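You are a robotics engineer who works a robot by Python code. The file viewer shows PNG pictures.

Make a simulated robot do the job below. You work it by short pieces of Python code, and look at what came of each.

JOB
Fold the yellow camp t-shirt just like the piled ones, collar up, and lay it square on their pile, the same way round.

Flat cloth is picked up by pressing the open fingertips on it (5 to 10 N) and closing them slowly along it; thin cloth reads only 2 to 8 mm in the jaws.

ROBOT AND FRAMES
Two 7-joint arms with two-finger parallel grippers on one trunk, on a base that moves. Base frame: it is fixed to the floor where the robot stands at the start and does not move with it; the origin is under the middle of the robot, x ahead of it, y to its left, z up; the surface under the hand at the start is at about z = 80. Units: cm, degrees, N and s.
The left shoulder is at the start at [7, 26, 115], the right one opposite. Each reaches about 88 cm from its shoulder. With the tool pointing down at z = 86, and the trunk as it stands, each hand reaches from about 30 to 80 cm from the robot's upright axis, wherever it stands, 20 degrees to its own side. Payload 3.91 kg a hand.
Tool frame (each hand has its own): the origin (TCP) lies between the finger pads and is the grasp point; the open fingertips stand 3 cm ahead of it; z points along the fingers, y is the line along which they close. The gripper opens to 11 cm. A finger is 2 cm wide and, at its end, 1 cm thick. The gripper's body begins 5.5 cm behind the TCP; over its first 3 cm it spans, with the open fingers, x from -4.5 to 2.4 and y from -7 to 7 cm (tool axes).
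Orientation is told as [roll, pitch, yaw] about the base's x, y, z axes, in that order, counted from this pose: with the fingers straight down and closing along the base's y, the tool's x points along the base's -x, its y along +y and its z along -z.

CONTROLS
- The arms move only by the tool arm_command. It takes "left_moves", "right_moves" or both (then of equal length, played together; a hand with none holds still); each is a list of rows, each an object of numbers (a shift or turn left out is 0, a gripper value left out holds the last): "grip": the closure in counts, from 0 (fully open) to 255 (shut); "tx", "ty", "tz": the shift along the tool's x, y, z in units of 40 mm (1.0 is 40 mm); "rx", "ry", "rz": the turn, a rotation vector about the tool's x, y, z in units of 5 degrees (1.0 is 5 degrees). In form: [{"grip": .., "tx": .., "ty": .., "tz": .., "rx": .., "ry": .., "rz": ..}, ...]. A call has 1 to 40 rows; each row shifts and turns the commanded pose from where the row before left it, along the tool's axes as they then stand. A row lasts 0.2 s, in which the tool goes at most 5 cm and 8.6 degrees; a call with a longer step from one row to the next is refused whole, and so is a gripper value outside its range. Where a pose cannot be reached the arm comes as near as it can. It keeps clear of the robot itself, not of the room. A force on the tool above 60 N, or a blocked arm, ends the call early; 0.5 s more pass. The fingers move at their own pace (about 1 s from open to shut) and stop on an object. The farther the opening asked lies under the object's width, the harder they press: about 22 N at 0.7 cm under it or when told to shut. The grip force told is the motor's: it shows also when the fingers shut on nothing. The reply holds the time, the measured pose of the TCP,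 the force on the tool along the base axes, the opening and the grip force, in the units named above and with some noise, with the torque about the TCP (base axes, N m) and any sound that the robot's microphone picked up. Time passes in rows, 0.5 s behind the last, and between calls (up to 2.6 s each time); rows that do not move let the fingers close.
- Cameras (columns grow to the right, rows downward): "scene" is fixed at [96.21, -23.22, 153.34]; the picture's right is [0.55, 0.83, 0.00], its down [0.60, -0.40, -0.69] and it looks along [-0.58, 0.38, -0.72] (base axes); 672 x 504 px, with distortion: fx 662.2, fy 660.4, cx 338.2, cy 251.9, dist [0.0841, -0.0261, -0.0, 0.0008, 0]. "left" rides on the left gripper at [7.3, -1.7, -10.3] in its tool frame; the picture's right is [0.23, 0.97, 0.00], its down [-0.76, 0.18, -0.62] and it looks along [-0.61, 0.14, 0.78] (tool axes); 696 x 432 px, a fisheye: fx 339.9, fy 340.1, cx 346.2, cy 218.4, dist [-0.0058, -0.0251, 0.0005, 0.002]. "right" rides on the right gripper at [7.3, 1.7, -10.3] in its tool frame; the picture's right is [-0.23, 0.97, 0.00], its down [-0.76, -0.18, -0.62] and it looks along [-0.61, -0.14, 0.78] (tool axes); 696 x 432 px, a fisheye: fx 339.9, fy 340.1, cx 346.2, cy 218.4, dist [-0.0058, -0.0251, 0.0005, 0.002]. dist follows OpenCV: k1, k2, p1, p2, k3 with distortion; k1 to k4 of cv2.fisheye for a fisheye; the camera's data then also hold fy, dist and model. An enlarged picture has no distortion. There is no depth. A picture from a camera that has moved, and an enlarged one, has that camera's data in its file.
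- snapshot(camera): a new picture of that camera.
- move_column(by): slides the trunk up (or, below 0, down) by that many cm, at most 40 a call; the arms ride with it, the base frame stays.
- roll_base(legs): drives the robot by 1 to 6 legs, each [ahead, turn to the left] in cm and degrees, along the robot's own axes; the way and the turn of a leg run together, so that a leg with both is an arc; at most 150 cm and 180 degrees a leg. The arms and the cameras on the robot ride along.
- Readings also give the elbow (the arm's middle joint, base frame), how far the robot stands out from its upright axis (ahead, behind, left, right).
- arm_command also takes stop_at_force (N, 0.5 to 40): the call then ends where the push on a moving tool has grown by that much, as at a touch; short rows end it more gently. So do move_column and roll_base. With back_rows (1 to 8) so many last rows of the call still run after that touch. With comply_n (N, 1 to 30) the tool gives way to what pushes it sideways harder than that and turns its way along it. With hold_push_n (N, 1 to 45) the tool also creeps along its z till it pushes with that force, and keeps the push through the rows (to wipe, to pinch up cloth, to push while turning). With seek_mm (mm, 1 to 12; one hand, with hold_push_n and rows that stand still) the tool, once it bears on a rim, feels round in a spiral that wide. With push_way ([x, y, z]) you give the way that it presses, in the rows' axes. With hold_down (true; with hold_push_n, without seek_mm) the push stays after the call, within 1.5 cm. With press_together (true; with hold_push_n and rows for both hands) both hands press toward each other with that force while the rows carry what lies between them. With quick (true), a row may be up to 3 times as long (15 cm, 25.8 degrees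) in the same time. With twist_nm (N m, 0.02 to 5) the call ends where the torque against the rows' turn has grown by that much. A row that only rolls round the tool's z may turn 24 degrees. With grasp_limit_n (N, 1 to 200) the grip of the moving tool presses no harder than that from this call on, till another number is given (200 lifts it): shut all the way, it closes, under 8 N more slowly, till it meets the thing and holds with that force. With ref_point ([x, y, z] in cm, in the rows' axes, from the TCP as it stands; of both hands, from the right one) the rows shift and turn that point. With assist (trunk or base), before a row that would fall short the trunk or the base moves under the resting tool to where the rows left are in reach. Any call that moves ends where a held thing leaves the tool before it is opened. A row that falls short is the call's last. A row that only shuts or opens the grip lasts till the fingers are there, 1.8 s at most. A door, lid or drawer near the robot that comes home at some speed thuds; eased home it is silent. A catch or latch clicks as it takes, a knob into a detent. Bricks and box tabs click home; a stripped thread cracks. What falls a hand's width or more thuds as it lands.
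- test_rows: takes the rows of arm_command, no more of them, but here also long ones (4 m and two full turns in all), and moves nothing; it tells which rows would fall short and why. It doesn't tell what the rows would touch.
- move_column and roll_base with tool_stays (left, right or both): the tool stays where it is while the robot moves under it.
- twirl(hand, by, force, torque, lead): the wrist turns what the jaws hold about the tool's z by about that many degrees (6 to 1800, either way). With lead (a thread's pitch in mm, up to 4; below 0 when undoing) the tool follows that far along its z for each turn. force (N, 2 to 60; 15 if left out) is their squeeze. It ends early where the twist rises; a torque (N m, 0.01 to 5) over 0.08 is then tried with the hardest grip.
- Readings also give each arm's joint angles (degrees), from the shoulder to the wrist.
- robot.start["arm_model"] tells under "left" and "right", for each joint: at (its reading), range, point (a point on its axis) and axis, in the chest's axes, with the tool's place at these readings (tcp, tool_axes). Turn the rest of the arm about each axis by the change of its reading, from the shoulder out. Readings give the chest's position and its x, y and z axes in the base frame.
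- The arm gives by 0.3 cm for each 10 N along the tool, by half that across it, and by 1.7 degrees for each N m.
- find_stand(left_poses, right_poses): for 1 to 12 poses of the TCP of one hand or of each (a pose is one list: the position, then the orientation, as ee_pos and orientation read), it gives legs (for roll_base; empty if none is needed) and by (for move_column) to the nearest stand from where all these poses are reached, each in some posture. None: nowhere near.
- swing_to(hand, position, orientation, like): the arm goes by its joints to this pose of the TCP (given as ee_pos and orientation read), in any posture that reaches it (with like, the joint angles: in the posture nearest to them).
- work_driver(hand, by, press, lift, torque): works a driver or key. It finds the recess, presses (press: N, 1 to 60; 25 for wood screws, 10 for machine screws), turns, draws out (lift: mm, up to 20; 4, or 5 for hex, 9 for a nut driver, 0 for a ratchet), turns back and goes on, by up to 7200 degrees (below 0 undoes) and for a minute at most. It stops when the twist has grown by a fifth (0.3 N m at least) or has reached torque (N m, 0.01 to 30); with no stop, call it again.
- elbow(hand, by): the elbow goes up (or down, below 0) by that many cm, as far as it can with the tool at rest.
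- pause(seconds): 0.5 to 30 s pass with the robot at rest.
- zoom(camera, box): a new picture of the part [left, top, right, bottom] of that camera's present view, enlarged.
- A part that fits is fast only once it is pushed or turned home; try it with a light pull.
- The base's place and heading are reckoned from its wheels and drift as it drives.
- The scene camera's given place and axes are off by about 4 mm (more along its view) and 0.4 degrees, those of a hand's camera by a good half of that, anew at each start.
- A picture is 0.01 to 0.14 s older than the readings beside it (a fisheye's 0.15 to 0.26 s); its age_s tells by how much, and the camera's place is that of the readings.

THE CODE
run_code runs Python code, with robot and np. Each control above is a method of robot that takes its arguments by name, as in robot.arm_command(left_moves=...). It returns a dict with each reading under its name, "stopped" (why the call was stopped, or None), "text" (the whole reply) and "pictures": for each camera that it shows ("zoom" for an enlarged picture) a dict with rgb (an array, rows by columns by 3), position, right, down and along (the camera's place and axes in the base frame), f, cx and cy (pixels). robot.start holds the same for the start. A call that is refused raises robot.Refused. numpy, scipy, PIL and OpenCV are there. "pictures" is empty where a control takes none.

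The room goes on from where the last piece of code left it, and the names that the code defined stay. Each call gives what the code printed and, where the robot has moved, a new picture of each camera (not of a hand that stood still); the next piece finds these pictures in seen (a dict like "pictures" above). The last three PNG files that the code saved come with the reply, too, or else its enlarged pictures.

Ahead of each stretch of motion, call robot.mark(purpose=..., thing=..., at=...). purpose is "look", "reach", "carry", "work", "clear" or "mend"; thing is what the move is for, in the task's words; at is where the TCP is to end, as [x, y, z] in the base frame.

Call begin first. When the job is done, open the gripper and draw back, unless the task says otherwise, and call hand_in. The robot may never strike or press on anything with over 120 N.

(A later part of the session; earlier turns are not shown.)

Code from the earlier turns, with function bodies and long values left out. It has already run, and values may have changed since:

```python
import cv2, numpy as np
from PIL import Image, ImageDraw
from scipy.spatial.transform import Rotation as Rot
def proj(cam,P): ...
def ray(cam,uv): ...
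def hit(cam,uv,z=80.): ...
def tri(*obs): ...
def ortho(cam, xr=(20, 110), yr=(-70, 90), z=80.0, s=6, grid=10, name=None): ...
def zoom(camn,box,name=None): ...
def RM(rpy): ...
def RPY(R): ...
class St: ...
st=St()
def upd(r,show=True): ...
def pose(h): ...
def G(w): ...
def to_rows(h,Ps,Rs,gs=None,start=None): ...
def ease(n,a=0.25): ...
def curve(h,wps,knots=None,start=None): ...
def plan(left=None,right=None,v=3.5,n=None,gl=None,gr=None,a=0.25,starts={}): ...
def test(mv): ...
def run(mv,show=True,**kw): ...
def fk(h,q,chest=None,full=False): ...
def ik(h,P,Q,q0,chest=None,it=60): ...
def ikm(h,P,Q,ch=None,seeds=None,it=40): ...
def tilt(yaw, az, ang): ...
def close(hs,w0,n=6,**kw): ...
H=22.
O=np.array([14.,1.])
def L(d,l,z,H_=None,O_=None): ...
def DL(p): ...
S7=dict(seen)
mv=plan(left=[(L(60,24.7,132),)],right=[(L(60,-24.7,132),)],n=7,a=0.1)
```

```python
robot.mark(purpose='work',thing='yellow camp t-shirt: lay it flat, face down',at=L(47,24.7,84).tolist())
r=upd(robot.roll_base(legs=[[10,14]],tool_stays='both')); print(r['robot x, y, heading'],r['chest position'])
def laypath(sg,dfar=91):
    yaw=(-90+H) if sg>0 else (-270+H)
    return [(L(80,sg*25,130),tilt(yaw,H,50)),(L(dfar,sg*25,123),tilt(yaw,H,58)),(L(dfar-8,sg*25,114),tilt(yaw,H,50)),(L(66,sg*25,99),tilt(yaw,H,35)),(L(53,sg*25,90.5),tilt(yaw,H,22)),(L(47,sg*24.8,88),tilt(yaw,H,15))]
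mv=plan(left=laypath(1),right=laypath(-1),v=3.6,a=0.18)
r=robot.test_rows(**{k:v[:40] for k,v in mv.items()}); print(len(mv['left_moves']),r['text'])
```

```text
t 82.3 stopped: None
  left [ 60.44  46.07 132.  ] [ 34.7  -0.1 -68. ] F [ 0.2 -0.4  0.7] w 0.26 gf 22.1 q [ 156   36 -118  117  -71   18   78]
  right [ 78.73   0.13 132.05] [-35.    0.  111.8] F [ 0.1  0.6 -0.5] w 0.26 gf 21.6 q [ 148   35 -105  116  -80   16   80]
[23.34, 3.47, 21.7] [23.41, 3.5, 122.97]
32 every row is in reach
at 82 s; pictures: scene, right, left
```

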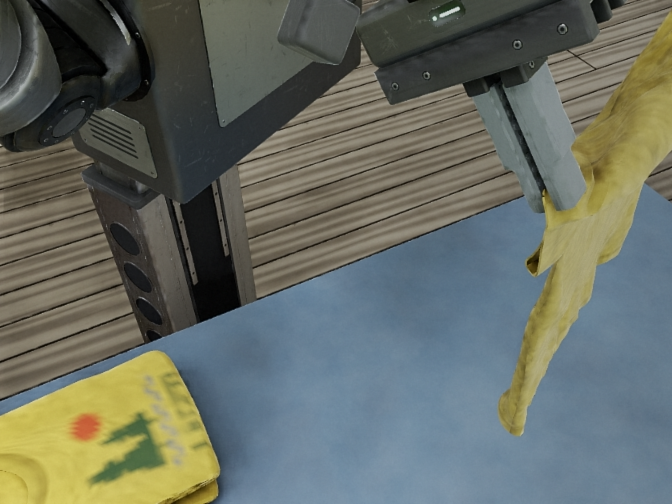

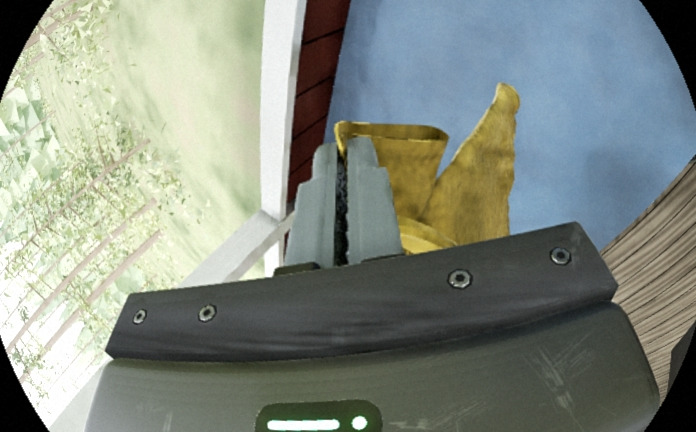

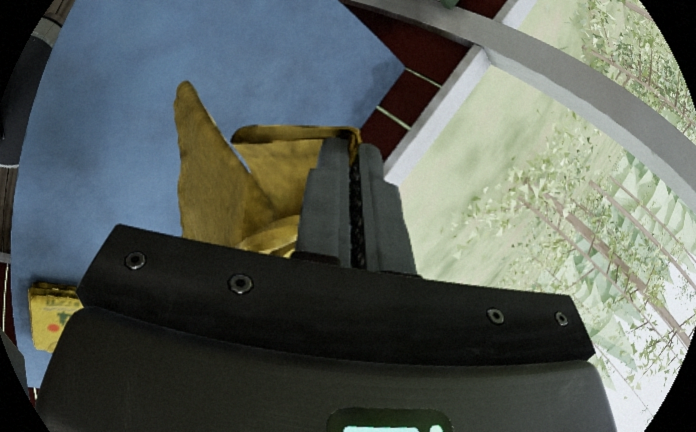

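```python
r=run(mv)
```

```text
t 89.9 stopped: None
  left [48.42 41.64 87.96] [ 15.2   0.  -68.2] F [ 0.3 -0.3  0. ] w 0.26 gf 21.7 q [  95   36 -126  141  -67  -37  101]
  right [66.85 -4.42 88.03] [-15.    0.  112.1] F [ 0.4  0.5 -0.2] w 0.26 gf 22.2 q [  96   28 -127  140  -68  -36  107]
at 90 s; pictures: scene, right, left
```

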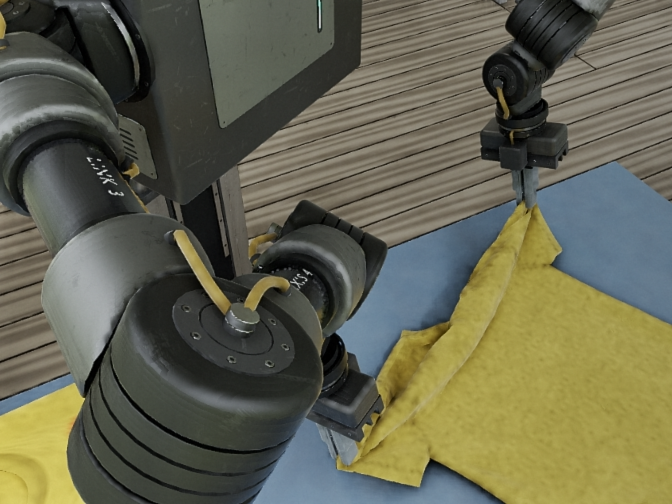

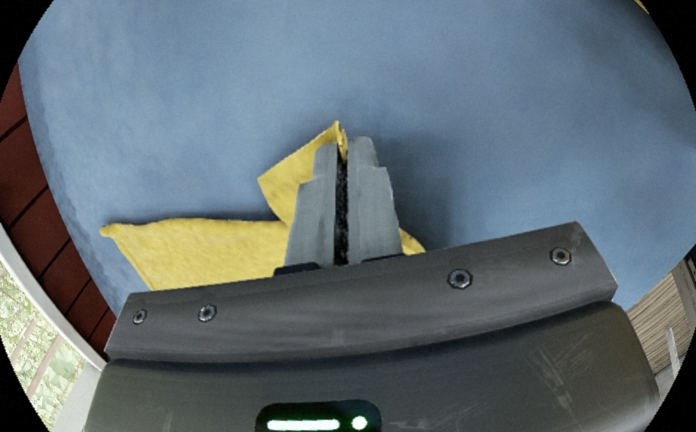

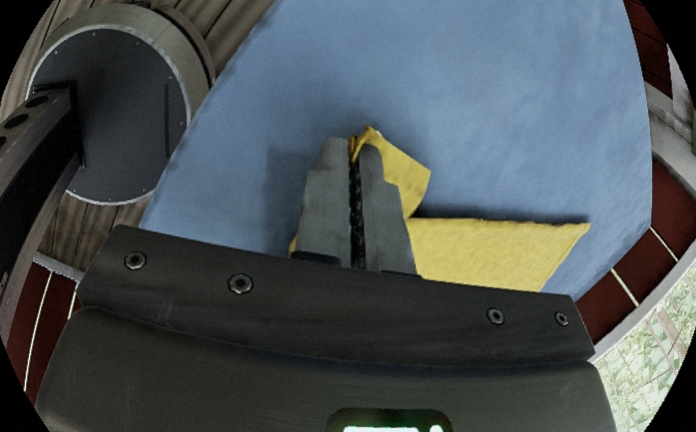

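```python
def orthoL(cam,dr=(25,100),lr=(-35,35),z=80.4,s=10,grid=5,name=None,marks=None):
    # picture as the robot sees it: up = away (d), left = robot's left (l)
    ds=np.arange(dr[1],dr[0],-1/s); ls=np.arange(lr[1],lr[0],-1/s)
    Lg,D=np.meshgrid(ls,ds); h=np.radians(H)
    P=np.stack([O[0]+D*np.cos(h)-Lg*np.sin(h),O[1]+D*np.sin(h)+Lg*np.cos(h),np.full_like(D,z)],-1)
    uv=proj(cam,P).astype(np.float32)
    im=cv2.remap(np.ascontiguousarray(cam['rgb']),uv[...,0],uv[...,1],cv2.INTER_CUBIC)
    if grid:
        ov=im.copy(); gd=[x for x in range(-200,200,grid) if dr[0]<x<dr[1]]; gl=[x for x in range(-200,200,grid) if lr[0]<x<lr[1]]
        for x in gd: r=int(round((dr[1]-x)*s)); cv2.line(ov,(0,r),(im.shape[1],r),(255,255,255),1)
        for y in gl: c=int(round((lr[1]-y)*s)); cv2.line(ov,(c,0),(c,im.shape[0]),(255,255,255),1)
        im=cv2.addWeighted(im,0.75,ov,0.25,0)
        for x in gd: cv2.putText(im,'%d'%x,(2,int((dr[1]-x)*s)-2),0,0.4,(255,0,255),1)
        for y in gl: cv2.putText(im,'%d'%y,(int((lr[1]-y)*s)+2,11),0,0.4,(255,0,255),1)
    for m in marks or []: cv2.circle(im,(int((lr[1]-m[1])*s),int((dr[1]-m[0])*s)),4,(255,0,0),-1)
    if name: Image.fromarray(im).save(name)
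    return im
S8=dict(seen)
za=zoom('scene',[330,190,672,504],'a.png')
orthoL(S8['scene'],name='b.png')
a=orthoL(S8['left'],lr=(0,35)); b=orthoL(S8['right'],lr=(-35,0)); Image.fromarray(np.hstack([a,b])).save('c.png')
```

```text
at 90 s; pictures: a.png, b.png, c.png
```

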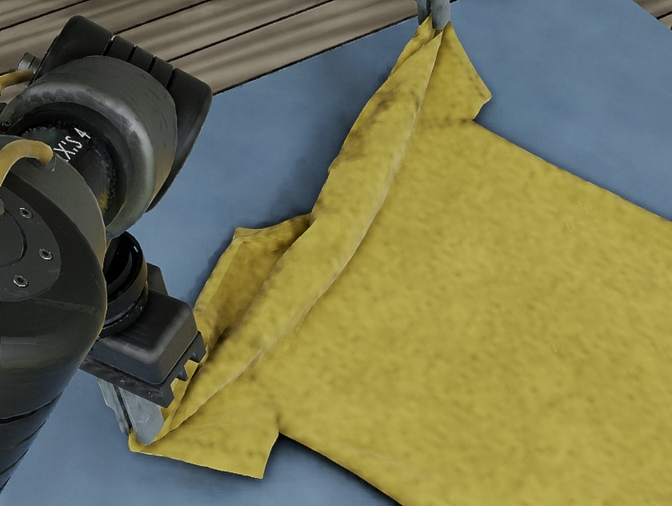

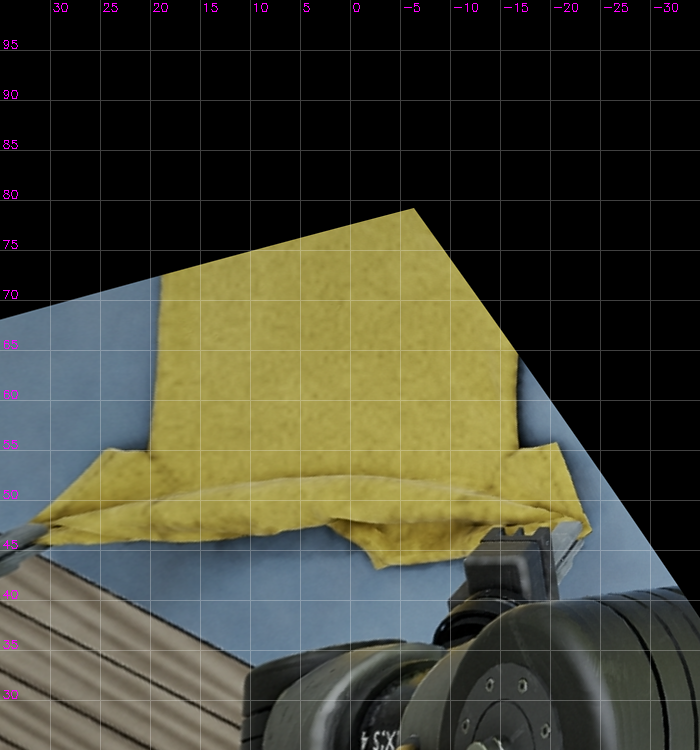

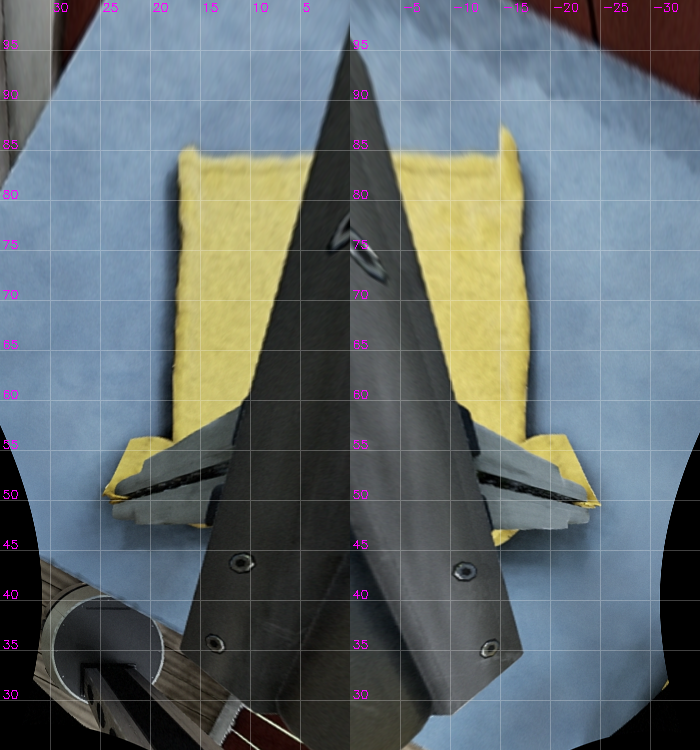

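```python
yl=-90+H; yr=-270+H
mv=plan(left=[(L(47,24.3,83.9),tilt(yl,H,8))],right=[(L(47,-24.3,83.9),tilt(yr,H,8))],n=5)
r=robot.test_rows(**mv); print(r['text'])
r=run(mv,show=False)
robot.mark(purpose='clear',thing='sleeves of the yellow camp t-shirt',at=L(46,22,92).tolist())
r=run({'left_moves':[{'grip':G(3.5)}],'right_moves':[{'grip':G(3.5)}]},show=False)
robot.mark(purpose='reach',thing='shoulders of the yellow camp t-shirt',at=L(44,11,84).tolist())
mv=plan(left=[(L(47,24,90),tilt(yl,H,5)),(L(45,18,97),[0,0,yl])],right=[(L(47,-24,90),tilt(yr,H,5)),(L(45,-18,97),[0,0,yr])],v=3.5)
r=robot.test_rows(**mv); print(r['text'])
if 'every row' in r['text']: r=run(mv)
```

```text
every row is in reach
every row is in reach
t 94.1 stopped: None
  left [48.9  34.64 97.01] [ -0.1   0.  -68. ] F [ 0.3  0.3 -0.4] w 3.46 gf 0.1 q [ 110   26 -116  142  -65   -2  112]
  right [62.45  1.16 97.02] [ -0.1  -0.1 111.9] F [-0.1  0.1 -0.4] w 3.46 gf 0.0 q [ 109   21 -114  140  -66   -2  114]
at 94 s; pictures: scene, right, left
```

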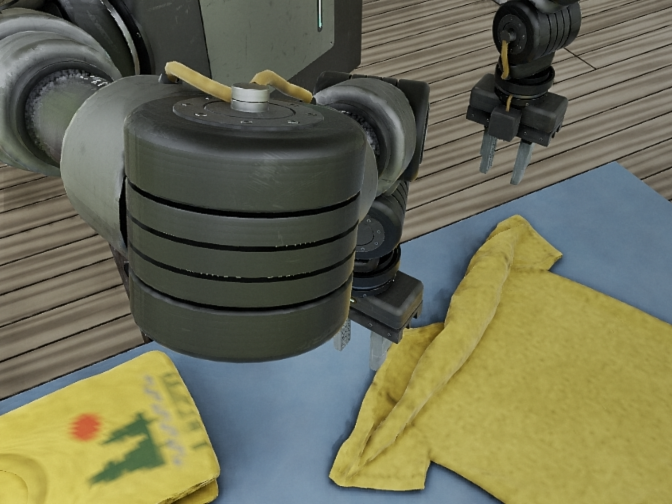

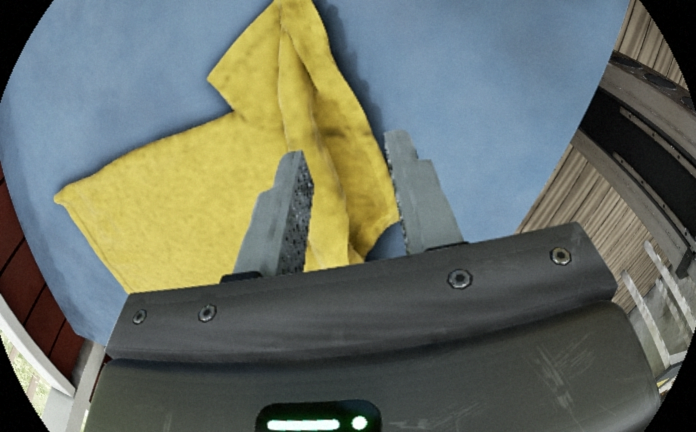

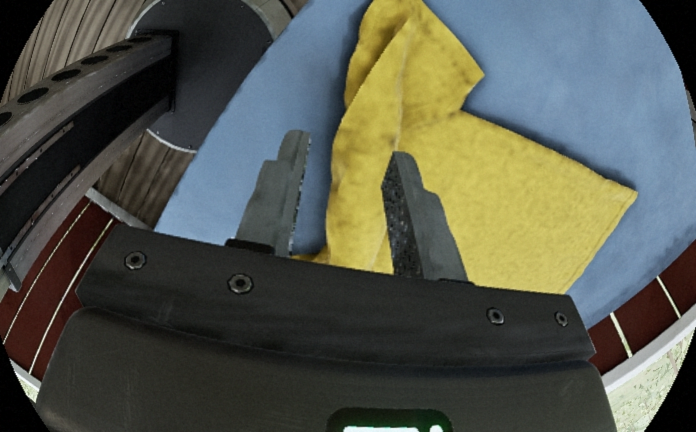

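```python
S9=dict(seen)
zl=zoom('left',[280,0,500,280],'a.png')
zr=zoom('right',[200,0,420,280])
zs=zoom('scene',[320,200,600,504],'b.png')
a=orthoL(S9['left'],dr=(35,60),lr=(-2,30),s=16,z=81.); b=orthoL(S9['right'],dr=(35,60),lr=(-30,2),s=16,z=81.); c=orthoL(zs,dr=(35,60),lr=(-32,32),s=16,z=81.)
Image.fromarray(np.vstack([np.hstack([a,b]),c])).save('c.png')
```

```text
at 94 s; pictures: a.png, b.png, c.png
```

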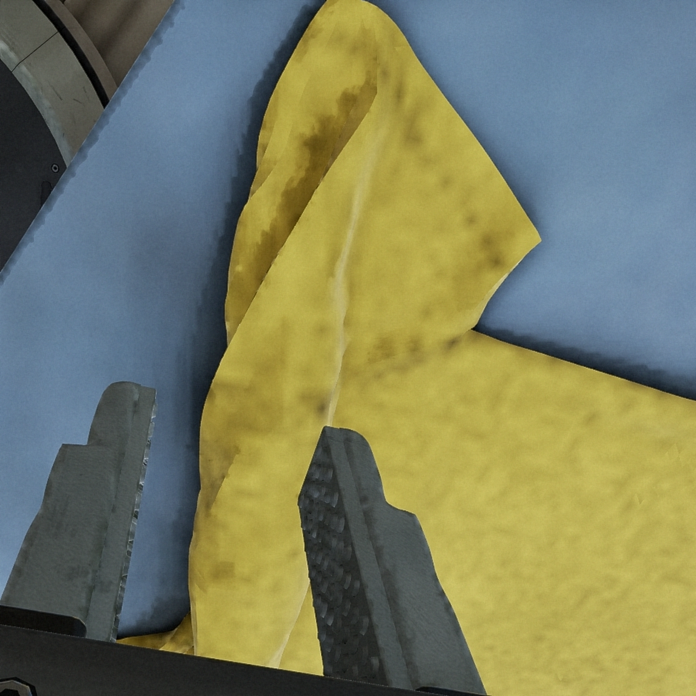

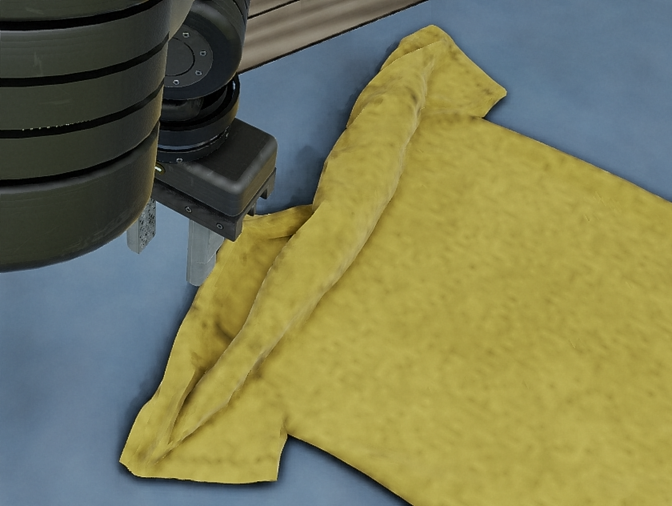

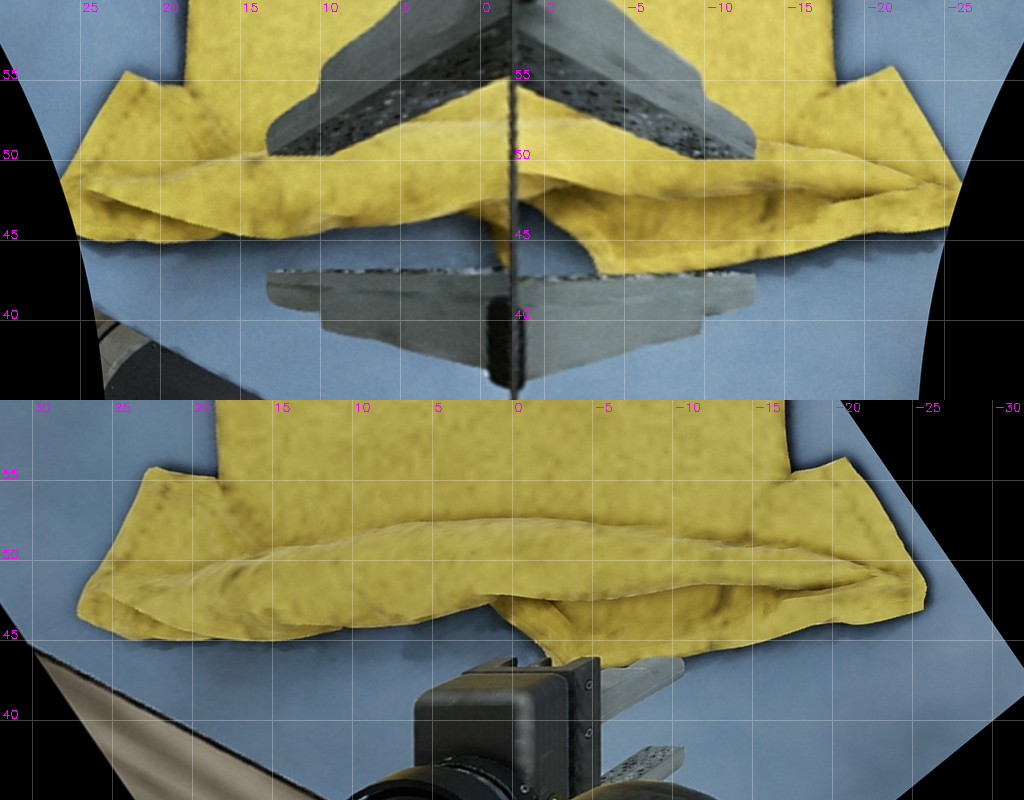

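```python
print(DL(hit(S9['right'],(399,222),80.6)), tri((S9['right'],(399,222)),(zs,(243,216))))
robot.mark(purpose='reach',thing='shoulder of the yellow camp t-shirt',at=L(43.7,-5.2,83).tolist())
mv=plan(right=[(L(44,-8,91),[0,0,yr]),(L(43.7,-5.2,84.8),[0,0,yr])],gr=G(3.0),v=3.3)
r=robot.test_rows(**mv); print(r['text'])
if 'every row' in r['text']: r=run(mv)
zr=zoom('right',[230,40,470,240],'a.png')
```

```text
[42.96 -2.81] (array([54.59, 15.15, 79.82]), [0.06, 0.06])
every row is in reach
t 96.0 stopped: None
  left [48.91 34.64 97.  ] [ -0.1  -0.1 -68. ] F [-0.1 -0.1  0.1] w 3.46 gf 0.1 q [ 110   26 -116  142  -65   -2  112]
  right [56.42 12.47 84.69] [  0.    0.1 111.9] F [ 0.1  0.  -0.2] w 3.06 gf 0.1 q [  91   -3 -120  119  -63  -13  118]
at 96 s; pictures: scene, right, a.png
```

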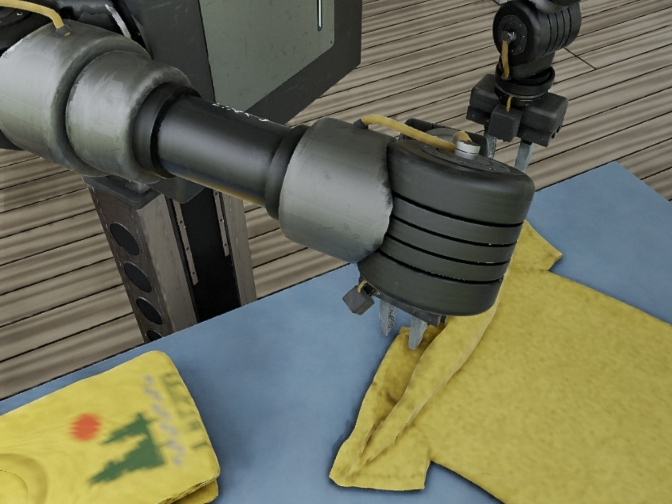

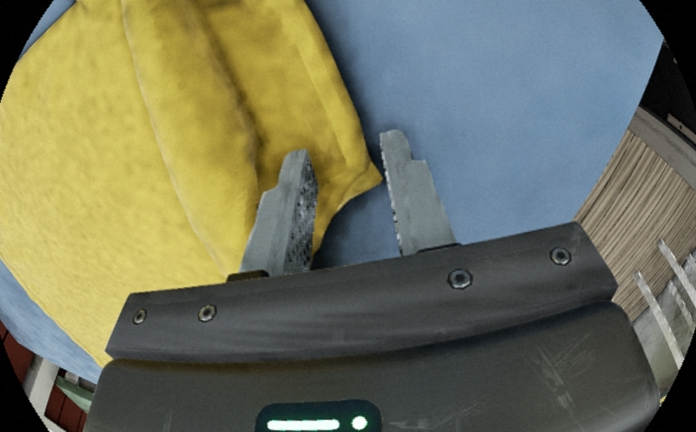

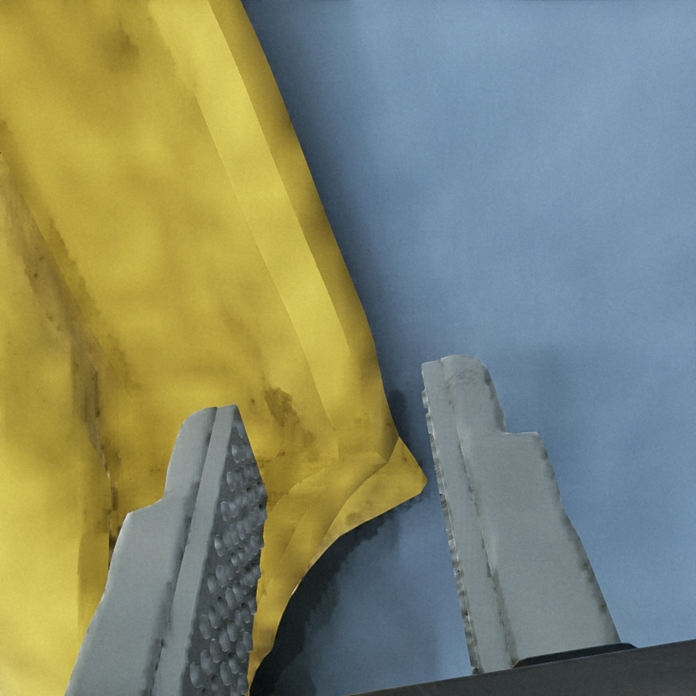

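```python
r=run({'right_moves':[{'tz':0.1}]*7},stop_at_force=4)
r=close(['right'],3.0,n=7,hold_push_n=6)
```

```text
t 97.7 stopped: stopped in row 6 (right hand): the force on the tool changed by as much as was asked; the commanded pose now lies on the row's line, as far along as the tool got
  left [48.9  34.62 97.  ] [ -0.1  -0.1 -68. ] F [-0.1 -0.2  0. ] w 3.46 gf 0.0 q [ 110   26 -116  142  -65   -2  112]
  right [56.45 12.55 83.27] [ -0.1   0.  111.9] F [ 0.4 -0.2  2. ] w 3.06 gf 0.1 q [  89   -3 -121  117  -62  -14  116]
t 104.4 stopped: None
  left [48.9  34.64 97.01] [ -0.1  -0.1 -68. ] F [ 0.2 -0.2  0.1] w 3.46 gf 0.1 q [ 110   26 -116  142  -65   -2  112]
  right [56.46 12.52 83.25] [ -0.1   0.1 111.9] F [0.6 0.5 6.1] w 0.48 gf 3.8 q [  89   -3 -121  117  -63  -14  116]
at 104 s; pictures: scene, right
```

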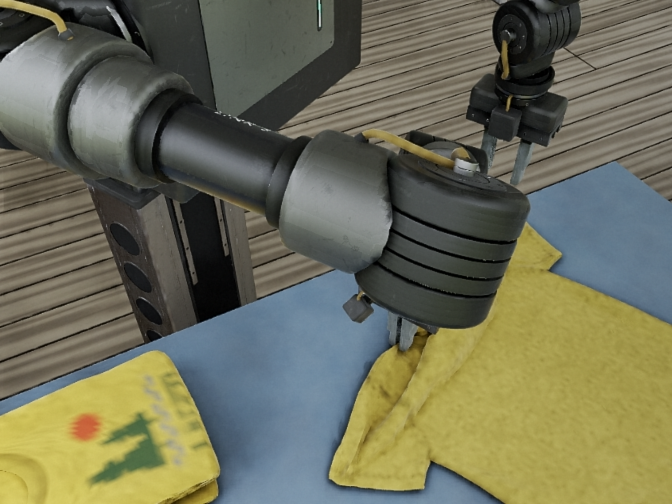

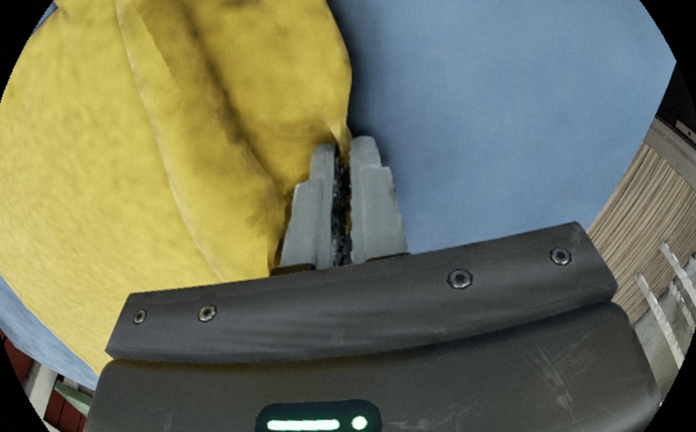

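```python
robot.mark(purpose='work',thing='yellow camp t-shirt: pull the yoke flat',at=L(39,-6,85.5).tolist())
mv=plan(right=[(L(43,-5.3,85.3),),(L(38.8,-6.2,86),)],n=7,gr=255)
r=robot.test_rows(**mv); print(r['text'])
if 'every row' in r['text']: r=run(mv)
zl=zoom('left',[230,0,500,290],'a.png')
```

```text
every row is in reach
t 106.2 stopped: None
  left [48.92 34.64 97.  ] [ -0.1  -0.1 -68. ] F [ 0.1 -0.1  0.1] w 3.46 gf 0.1 q [ 110   26 -116  142  -65   -2  112]
  right [52.29  9.76 85.82] [ -0.1   0.2 111.9] F [ 0.6  0.4 -0.2] w 0.22 gf 21.8 q [  91   -6 -119  129  -66  -17  130]
at 106 s; pictures: scene, right, a.png
```

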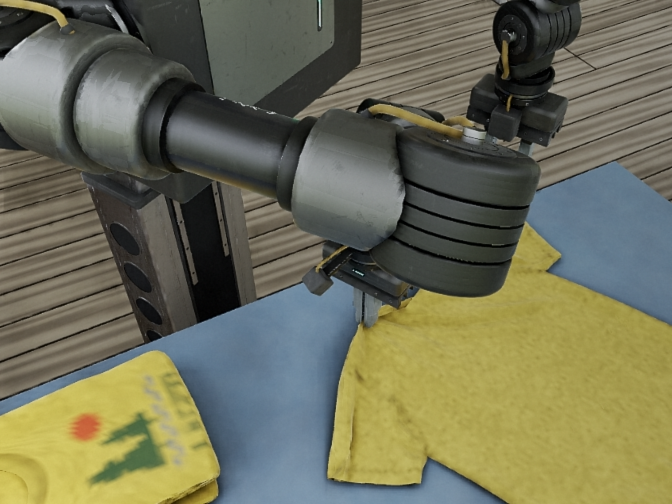

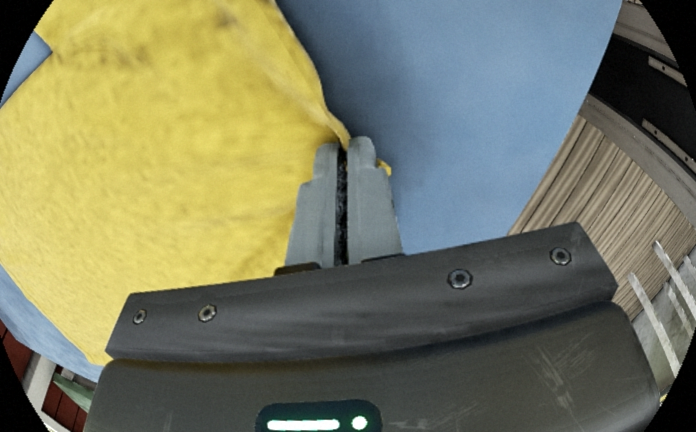

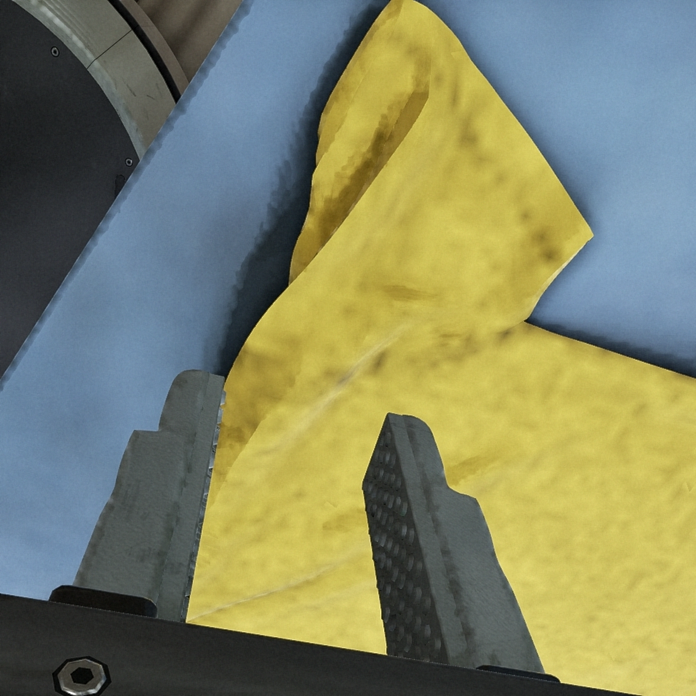

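```python
cl=robot.snapshot(camera='left')['pictures']['left']
for uv in [(395,2),(320,125),(303,235),(290,283),(428,95),(360,200),(228,378),(190,620)]: print(uv,DL(hit(zl,uv,80.6)),DL(hit(zl,uv,82)))
orthoL(zl,dr=(35,60),lr=(-2,30),s=24,z=81.,name='a.png');
zr=zoom('right',[230,60,470,260],'b.png')
zs=zoom('scene',[320,260,470,400],'c.png')
```

```text
(395, 2) [46.26 26.63] [46.11 26.57]
(320, 125) [44.79 22.93] [44.72 23.06]
(303, 235) [45.05 19.37] [44.96 19.69]
(290, 283) [44.97 17.54] [44.88 17.96]
(428, 95) [48.12 24.59] [47.87 24.64]
(360, 200) [46.81 21.01] [46.63 21.24]
(228, 378) [43.24 13.03] [43.25 13.68]
(190, 620) [43.58 -2.11] [43.57 -0.67]
at 106 s; pictures: a.png, b.png, c.png
```

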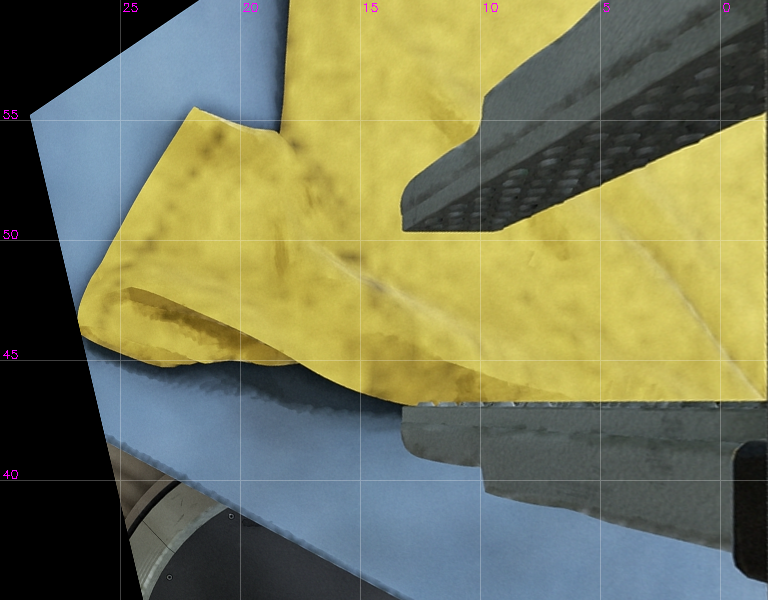

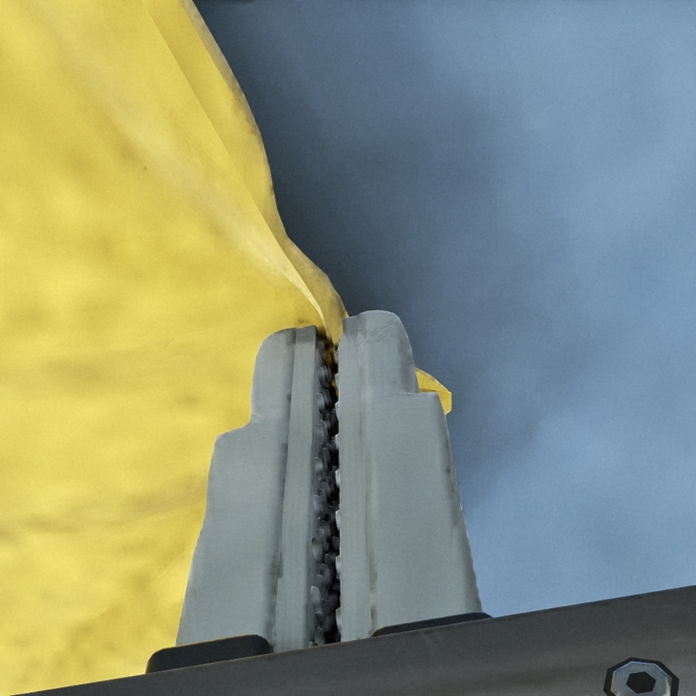

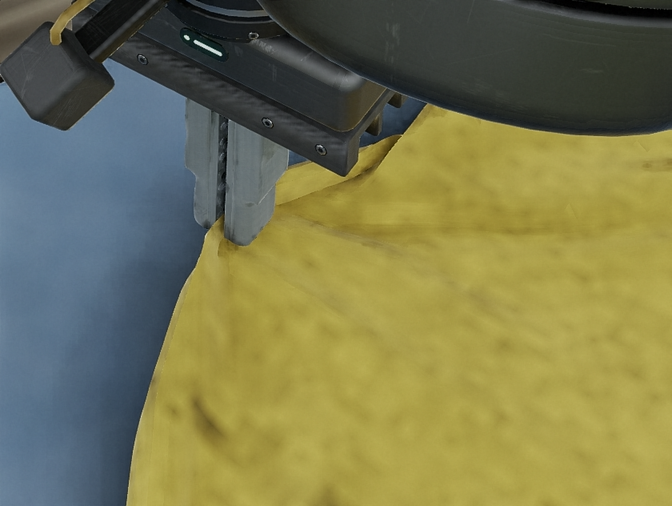

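```python
robot.mark(purpose='reach',thing='left-hand sleeve of the yellow camp t-shirt',at=L(45.4,21.8,83.2).tolist())
mv=plan(left=[(L(45.3,21,90),),(L(45.4,21.8,84.0),)],gl=G(2.5),v=3.3)
r=run(mv,show=False)
r=run({'left_moves':[{'tz':0.1}]*5},stop_at_force=3)
def pinch(hs,w0,n=3,push=5):
    mv={h+'_moves':[{'grip':float(g)} for g in np.linspace(G(w0),255,n+1)[1:]] for h in hs}
    return run(mv,hold_push_n=push)
r=pinch(['left'],2.5)
robot.mark(purpose='work',thing='yellow camp t-shirt: pull the yoke flat',at=L(42,23,91).tolist())
mv=plan(left=[(L(44.8,22,86),),(L(42.3,23.3,91.5),)],right=[(L(39,-6.2,87),),(L(39.5,-6.2,91),)],n=8,gl=255)
r=robot.test_rows(**mv); print(r['text'])
if 'every row' in r['text']: r=run(mv)
```

```text
t 109.2 stopped: stopped in row 4 (left hand): the force on the tool changed by as much as was asked; the commanded pose now lies on the row's line, as far along as the tool got
  left [47.92 38.18 83.33] [  0.   -0.2 -68. ] F [0.1 0.  1.9] w 2.45 gf 0.0 q [  89   32 -124  130  -62  -22   93]
  right [52.28  9.77 85.82] [ -0.1   0.1 111.9] F [ 0.6  0.3 -0.2] w 0.22 gf 22.1 q [  91   -6 -119  129  -66  -17  130]
t 110.3 stopped: None
  left [47.97 38.23 83.32] [  0.2  -0.3 -68. ] F [1.1 0.1 5.6] w 0.34 gf 21.6 q [  89   32 -124  130  -62  -22   93]
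  right [52.29  9.76 85.82] [ -0.1   0.1 111.9] F [0.5 0.1 0.1] w 0.22 gf 22.6 q [  91   -6 -119  129  -66  -17  130]
every row is in reach
t 113.2 stopped: None
  left [44.55 38.34 91.36] [ -0.3  -0.1 -68.1] F [ 0.4 -0.1 -0.3] w 0.34 gf 21.8 q [ 114   22 -146  144  -42  -19  101]
  right [53.   10.03 91.  ] [  0.    0.2 111.9] F [ 0.   0.4 -0.2] w 0.22 gf 21.8 q [  98   -4 -113  133  -67  -10  133]
at 113 s; pictures: scene, right, left
```

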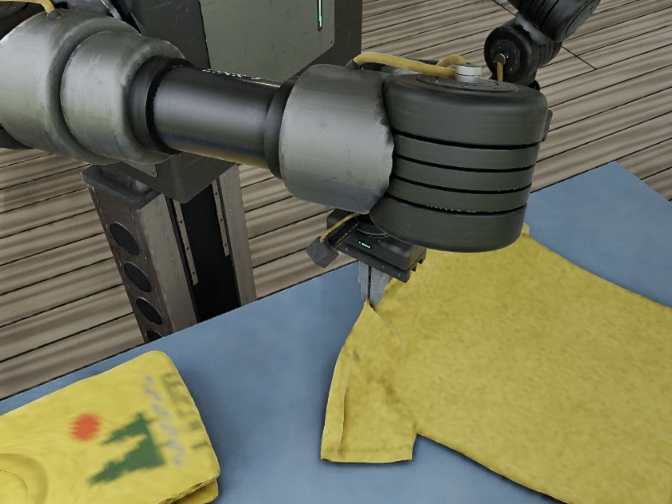

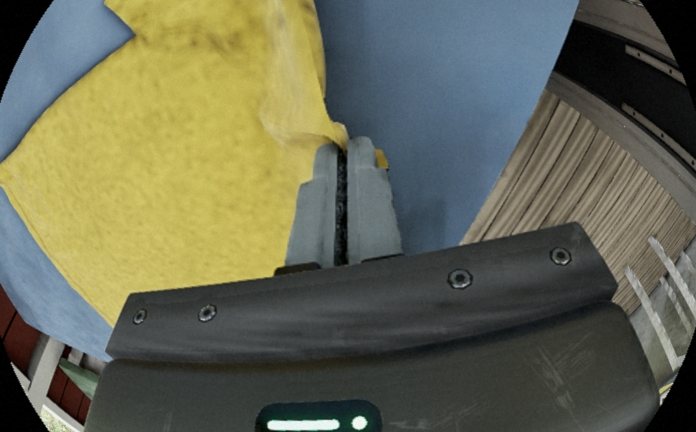

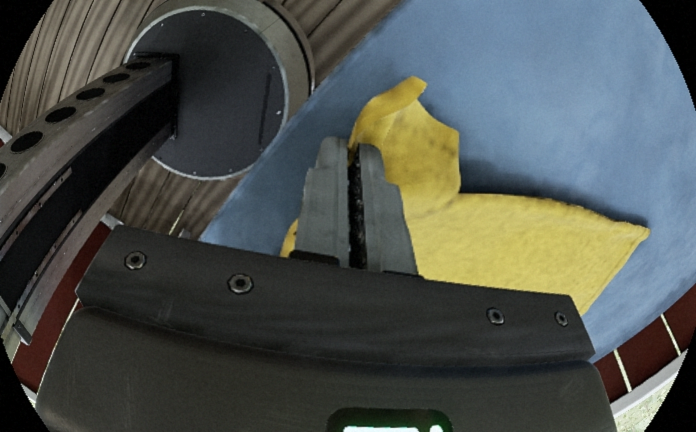

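```python
S10=dict(seen)
zs=zoom('scene',[340,215,540,365],'a.png')
zl=zoom('left',[250,60,480,290],'b.png')
a=orthoL(S10['left'],lr=(0,35),dr=(30,90)); b=orthoL(S10['right'],lr=(-35,0),dr=(30,90)); Image.fromarray(np.hstack([a,b])).save('c.png')
```

```text
at 114 s; pictures: a.png, b.png, c.png
```

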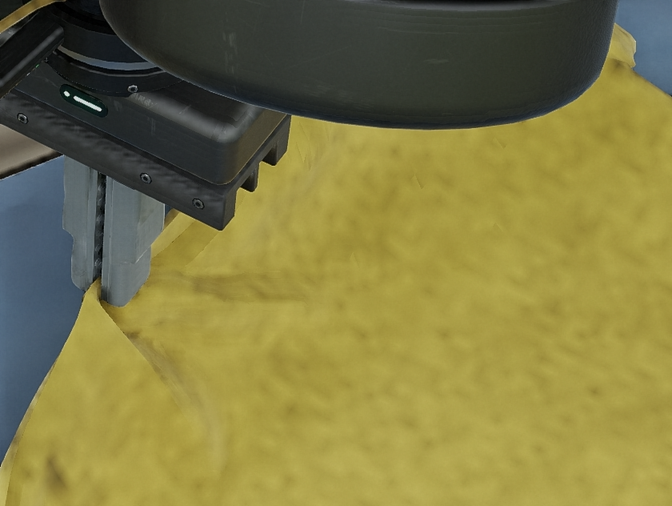

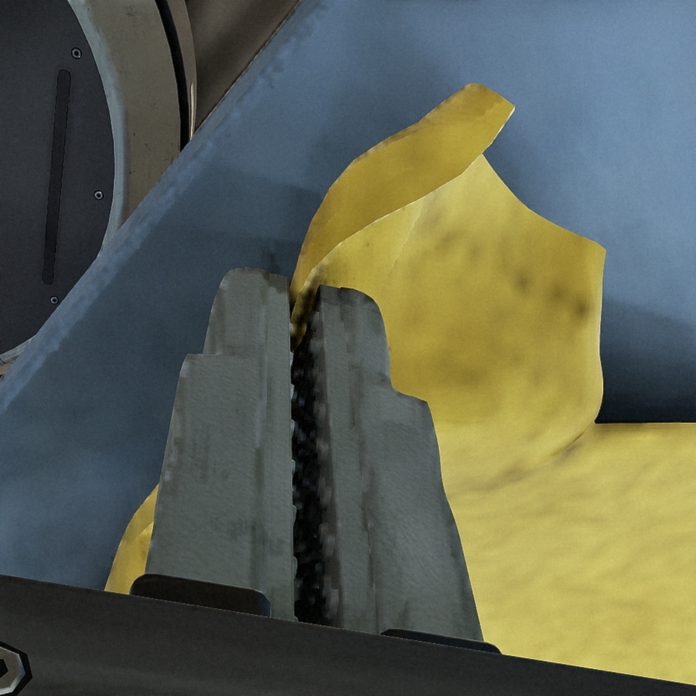

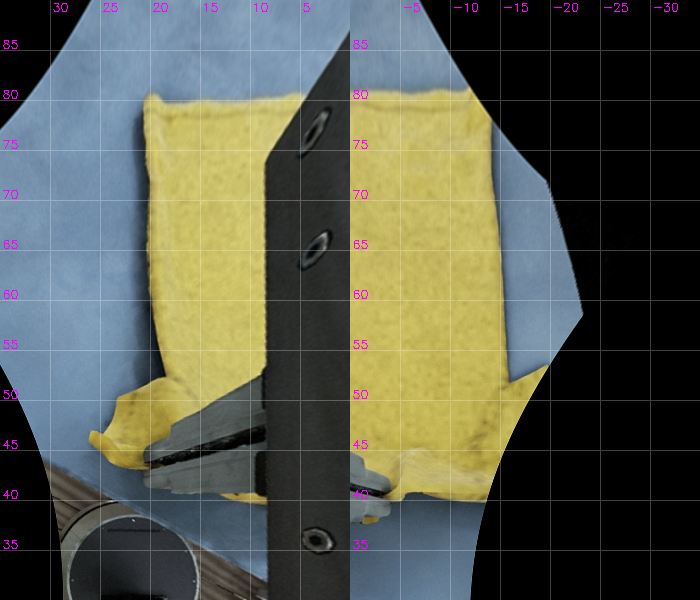

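```python
mv=plan(left=[(L(41.3,23.2,87),),(L(40.8,23,83.8),)],right=[(L(37.8,-6.2,87),),(L(37.0,-6.2,83.8),)],n=7)
r=robot.test_rows(**mv); print(r['text'])
if 'every row' in r['text']:
    r=run(mv)
```

```text
every row is in reach
t 116.1 stopped: None
  left [43.25 37.65 83.86] [ -0.3  -0.1 -68.1] F [0.1 0.  0. ] w 0.34 gf 22.1 q [  89   32 -128  138  -62  -28  100]
  right [50.63  9.2  83.84] [  0.    0.2 111.9] F [ 0.  -0.1  1. ] w 0.22 gf 22.2 q [  88   -8 -121  128  -67  -20  132]
at 116 s; pictures: scene, right, left
```

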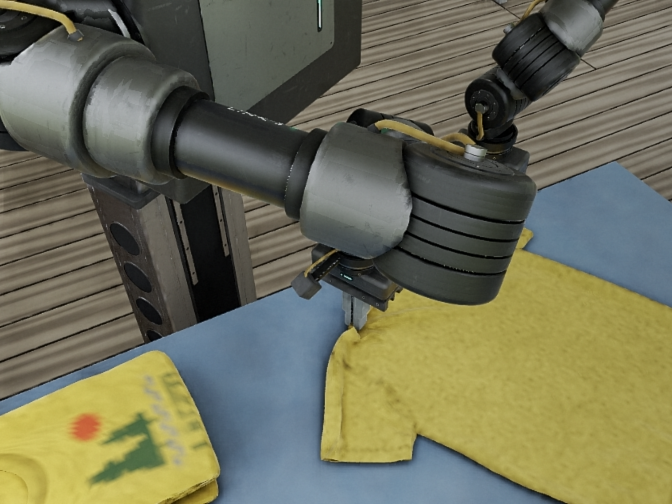

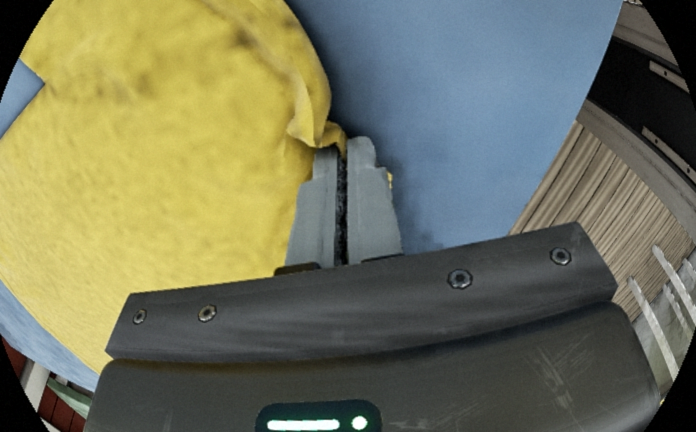

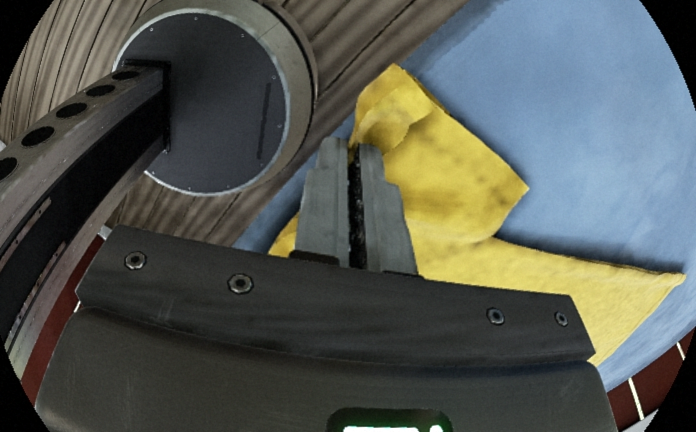

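```python
def chest(dz=0,dh=0,df=0):
    cp=np.array(st.r['chest position'],float); cR=np.array(st.r['chest axes']).T
    cR2=Rot.from_euler('z',dh,degrees=True).as_matrix()@cR
    return cp+[0,0,dz]+df*cR2[:,0],cR2
def tilt2(yaw,fwd,side):
    # lean forward (along H) by fwd, then toward the left by side
    h=np.radians(H); u=np.array([np.cos(h),np.sin(h),0]); 
    return Rot.from_rotvec(u*np.radians(side)).as_matrix()@tilt(yaw,H,fwd)
print(tilt2(0,0,20)[:,2])
y0=H-180
for dz in (0,-8):
    ch=chest(dz); print('dz',dz)
    for h,d,l,z,f,s in [('left',79,-13.5,83,25,0),('left',79,-13.5,83,40,0),('left',79,-7,90,35,-10),('left',79,0,84,35,-20),('right',46,-25,83,0,0),('right',46,-10,97,0,0),('right',46,7,84,0,0),('right',46,7,84,0,-15),
                        ('right',79,20,83,40,0),('right',79,20,83,50,0),('right',79,6,84,35,20),('left',44,26,83,0,0),('left',44,-6,85,0,0),('left',44,-6,85,0,15)]:
        q,e,a=ikm(h,L(d,l,z),tilt2(y0,f,s),ch); print(' ',h,(d,l,z,f,s),q.round(0),round(e,1),round(a,1))
```

```text
[-0.13  0.32 -0.94]
dz 0
  left (79, -13.5, 83, 25, 0) [  80.  -23. -147.   16.  -13.   40.   27.] 5.9 45.4
  left (79, -13.5, 83, 40, 0) [ 63. -23. -75.  25. -27. -49. -83.] 0.0 0.0
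  left (79, -7, 90, 35, -10) [  83.   -6. -103.   56.  -51.  -26.  -29.] 0.0 0.0
  left (79, 0, 84, 35, -20) [  76.    9. -104.   67.  -34.  -26.  -35.] 0.0 0.0
  right (46, -25, 83, 0, 0) [  84.   34. -117.  127.  -68.  -21.   -1.] 0.0 0.0
  right (46, -10, 97, 0, 0) [ 109.    8. -112.  130.  -64.    2.   29.] 0.0 0.0
  right (46, 7, 84, 0, 0) [  86.  -17. -112.   94.  -69.   -5.   20.] 0.0 0.0
  right (46, 7, 84, 0, -15) [  87.  -23. -118.   81.  -78.    7.   18.] 4.2 5.2
  right (79, 20, 83, 40, 0) [  59.  -23.  -60.   17.   -1.  -55. -113.] 17.5 11.6
  right (79, 20, 83, 50, 0) [  57.  -23.  -77.   22.   -1.  -54. -100.] 13.7 8.4
  right (79, 6, 84, 35, 20) [  75.   -6. -105.   52.  -35.  -23.  -34.] 0.0 0.0
  left (44, 26, 83, 0, 0) [  83.   42. -117.  132.  -69.  -24.   -3.] 0.0 0.0
  left (44, -6, 85, 0, 0) [  88.  -12. -114.  106.  -68.   -8.   27.] 0.0 0.0
  left (44, -6, 85, 0, 15) [  91.  -23. -118.   94.  -75.    6.   27.] 0.4 0.6
dz -8
  left (79, -13.5, 83, 25, 0) [  87.  -23. -147.   21.  -46.   29.   -8.] 11.9 13.9
  left (79, -13.5, 83, 40, 0) [ 78. -22. -92.  32. -53. -39. -48.] 0.0 0.0
  left (79, -7, 90, 35, -10) [  93.   -6. -104.   62.  -58.  -20.  -20.] 0.0 0.0
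  left (79, 0, 84, 35, -20) [  85.   11. -103.   75.  -43.  -25.  -26.] 0.0 0.0
  right (46, -25, 83, 0, 0) [  99.   34. -118.  136.  -68.  -11.    8.] 0.0 0.0
  right (46, -10, 97, 0, 0) [ 120.   11. -107.  132.  -62.   15.   30.] 0.0 0.0
  right (46, 7, 84, 0, 0) [  99.  -17. -109.  101.  -67.    4.   27.] 0.0 0.0
  right (46, 7, 84, 0, -15) [ 102.  -23. -114.   89.  -74.   17.   24.] 3.3 4.6
  right (79, 20, 83, 40, 0) [ 70. -23. -63.  16. -24. -57. -92.] 17.4 12.4
  right (79, 20, 83, 50, 0) [ 70. -23. -85.  27. -30. -57. -71.] 12.0 8.7
  right (79, 6, 84, 35, 20) [  85.   -4. -104.   61.  -43.  -22.  -24.] 0.0 0.0
  left (44, 26, 83, 0, 0) [  99.   41. -120.  141.  -69.  -14.    6.] 0.0 0.0
  left (44, -6, 85, 0, 0) [ 102.  -12. -110.  113.  -65.    2.   34.] 0.0 0.0
  left (44, -6, 85, 0, 15) [ 105.  -23. -114.  102.  -71.   16.   32.] 0.0 0.0
at 116 s; pictures: none, as the robot has not moved
```

```python
robot.mark(purpose='clear',thing='shoulders of the yellow camp t-shirt',at=L(41,23,90).tolist())
r=run({'left_moves':[{'grip':G(3.0)}],'right_moves':[{'grip':G(3.0)}]},show=False)
robot.mark(purpose='reach',thing='left cuff and hem corner of the yellow camp t-shirt',at=L(44,26,83).tolist())
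mv=plan(left=[(L(41.5,23,89.5),[0,0,yl]),(L(47,23,97),[0,0,yl-40]),(L(52,22,103),tilt(y0,H,0))],
        right=[(L(37.8,-6.2,89.5),[0,0,yr]),(L(50,-3,103),tilt(yr+45,H,10)),(L(68,2,107),tilt(y0,H,22))],v=4)
r=robot.test_rows(**mv); print(len(mv['left_moves']),r['text'])
if 'every row' in r['text']: r=run(mv)
```

```text
17 every row is in reach
t 120.8 stopped: None
  left [ 53.95  40.85 103.01] [   0.1    0.3 -158. ] F [ 0.  -0.1 -0.1] w 3.02 gf 0.1 q [ 122   33 -121  130  -64   12    3]
  right [ 76.21  28.26 107.04] [   0.    22.3 -157.9] F [-0.2  0.  -0.4] w 3.02 gf 0.0 q [ 118   -9 -116   84  -63    8    3]
at 121 s; pictures: scene, right, left
```

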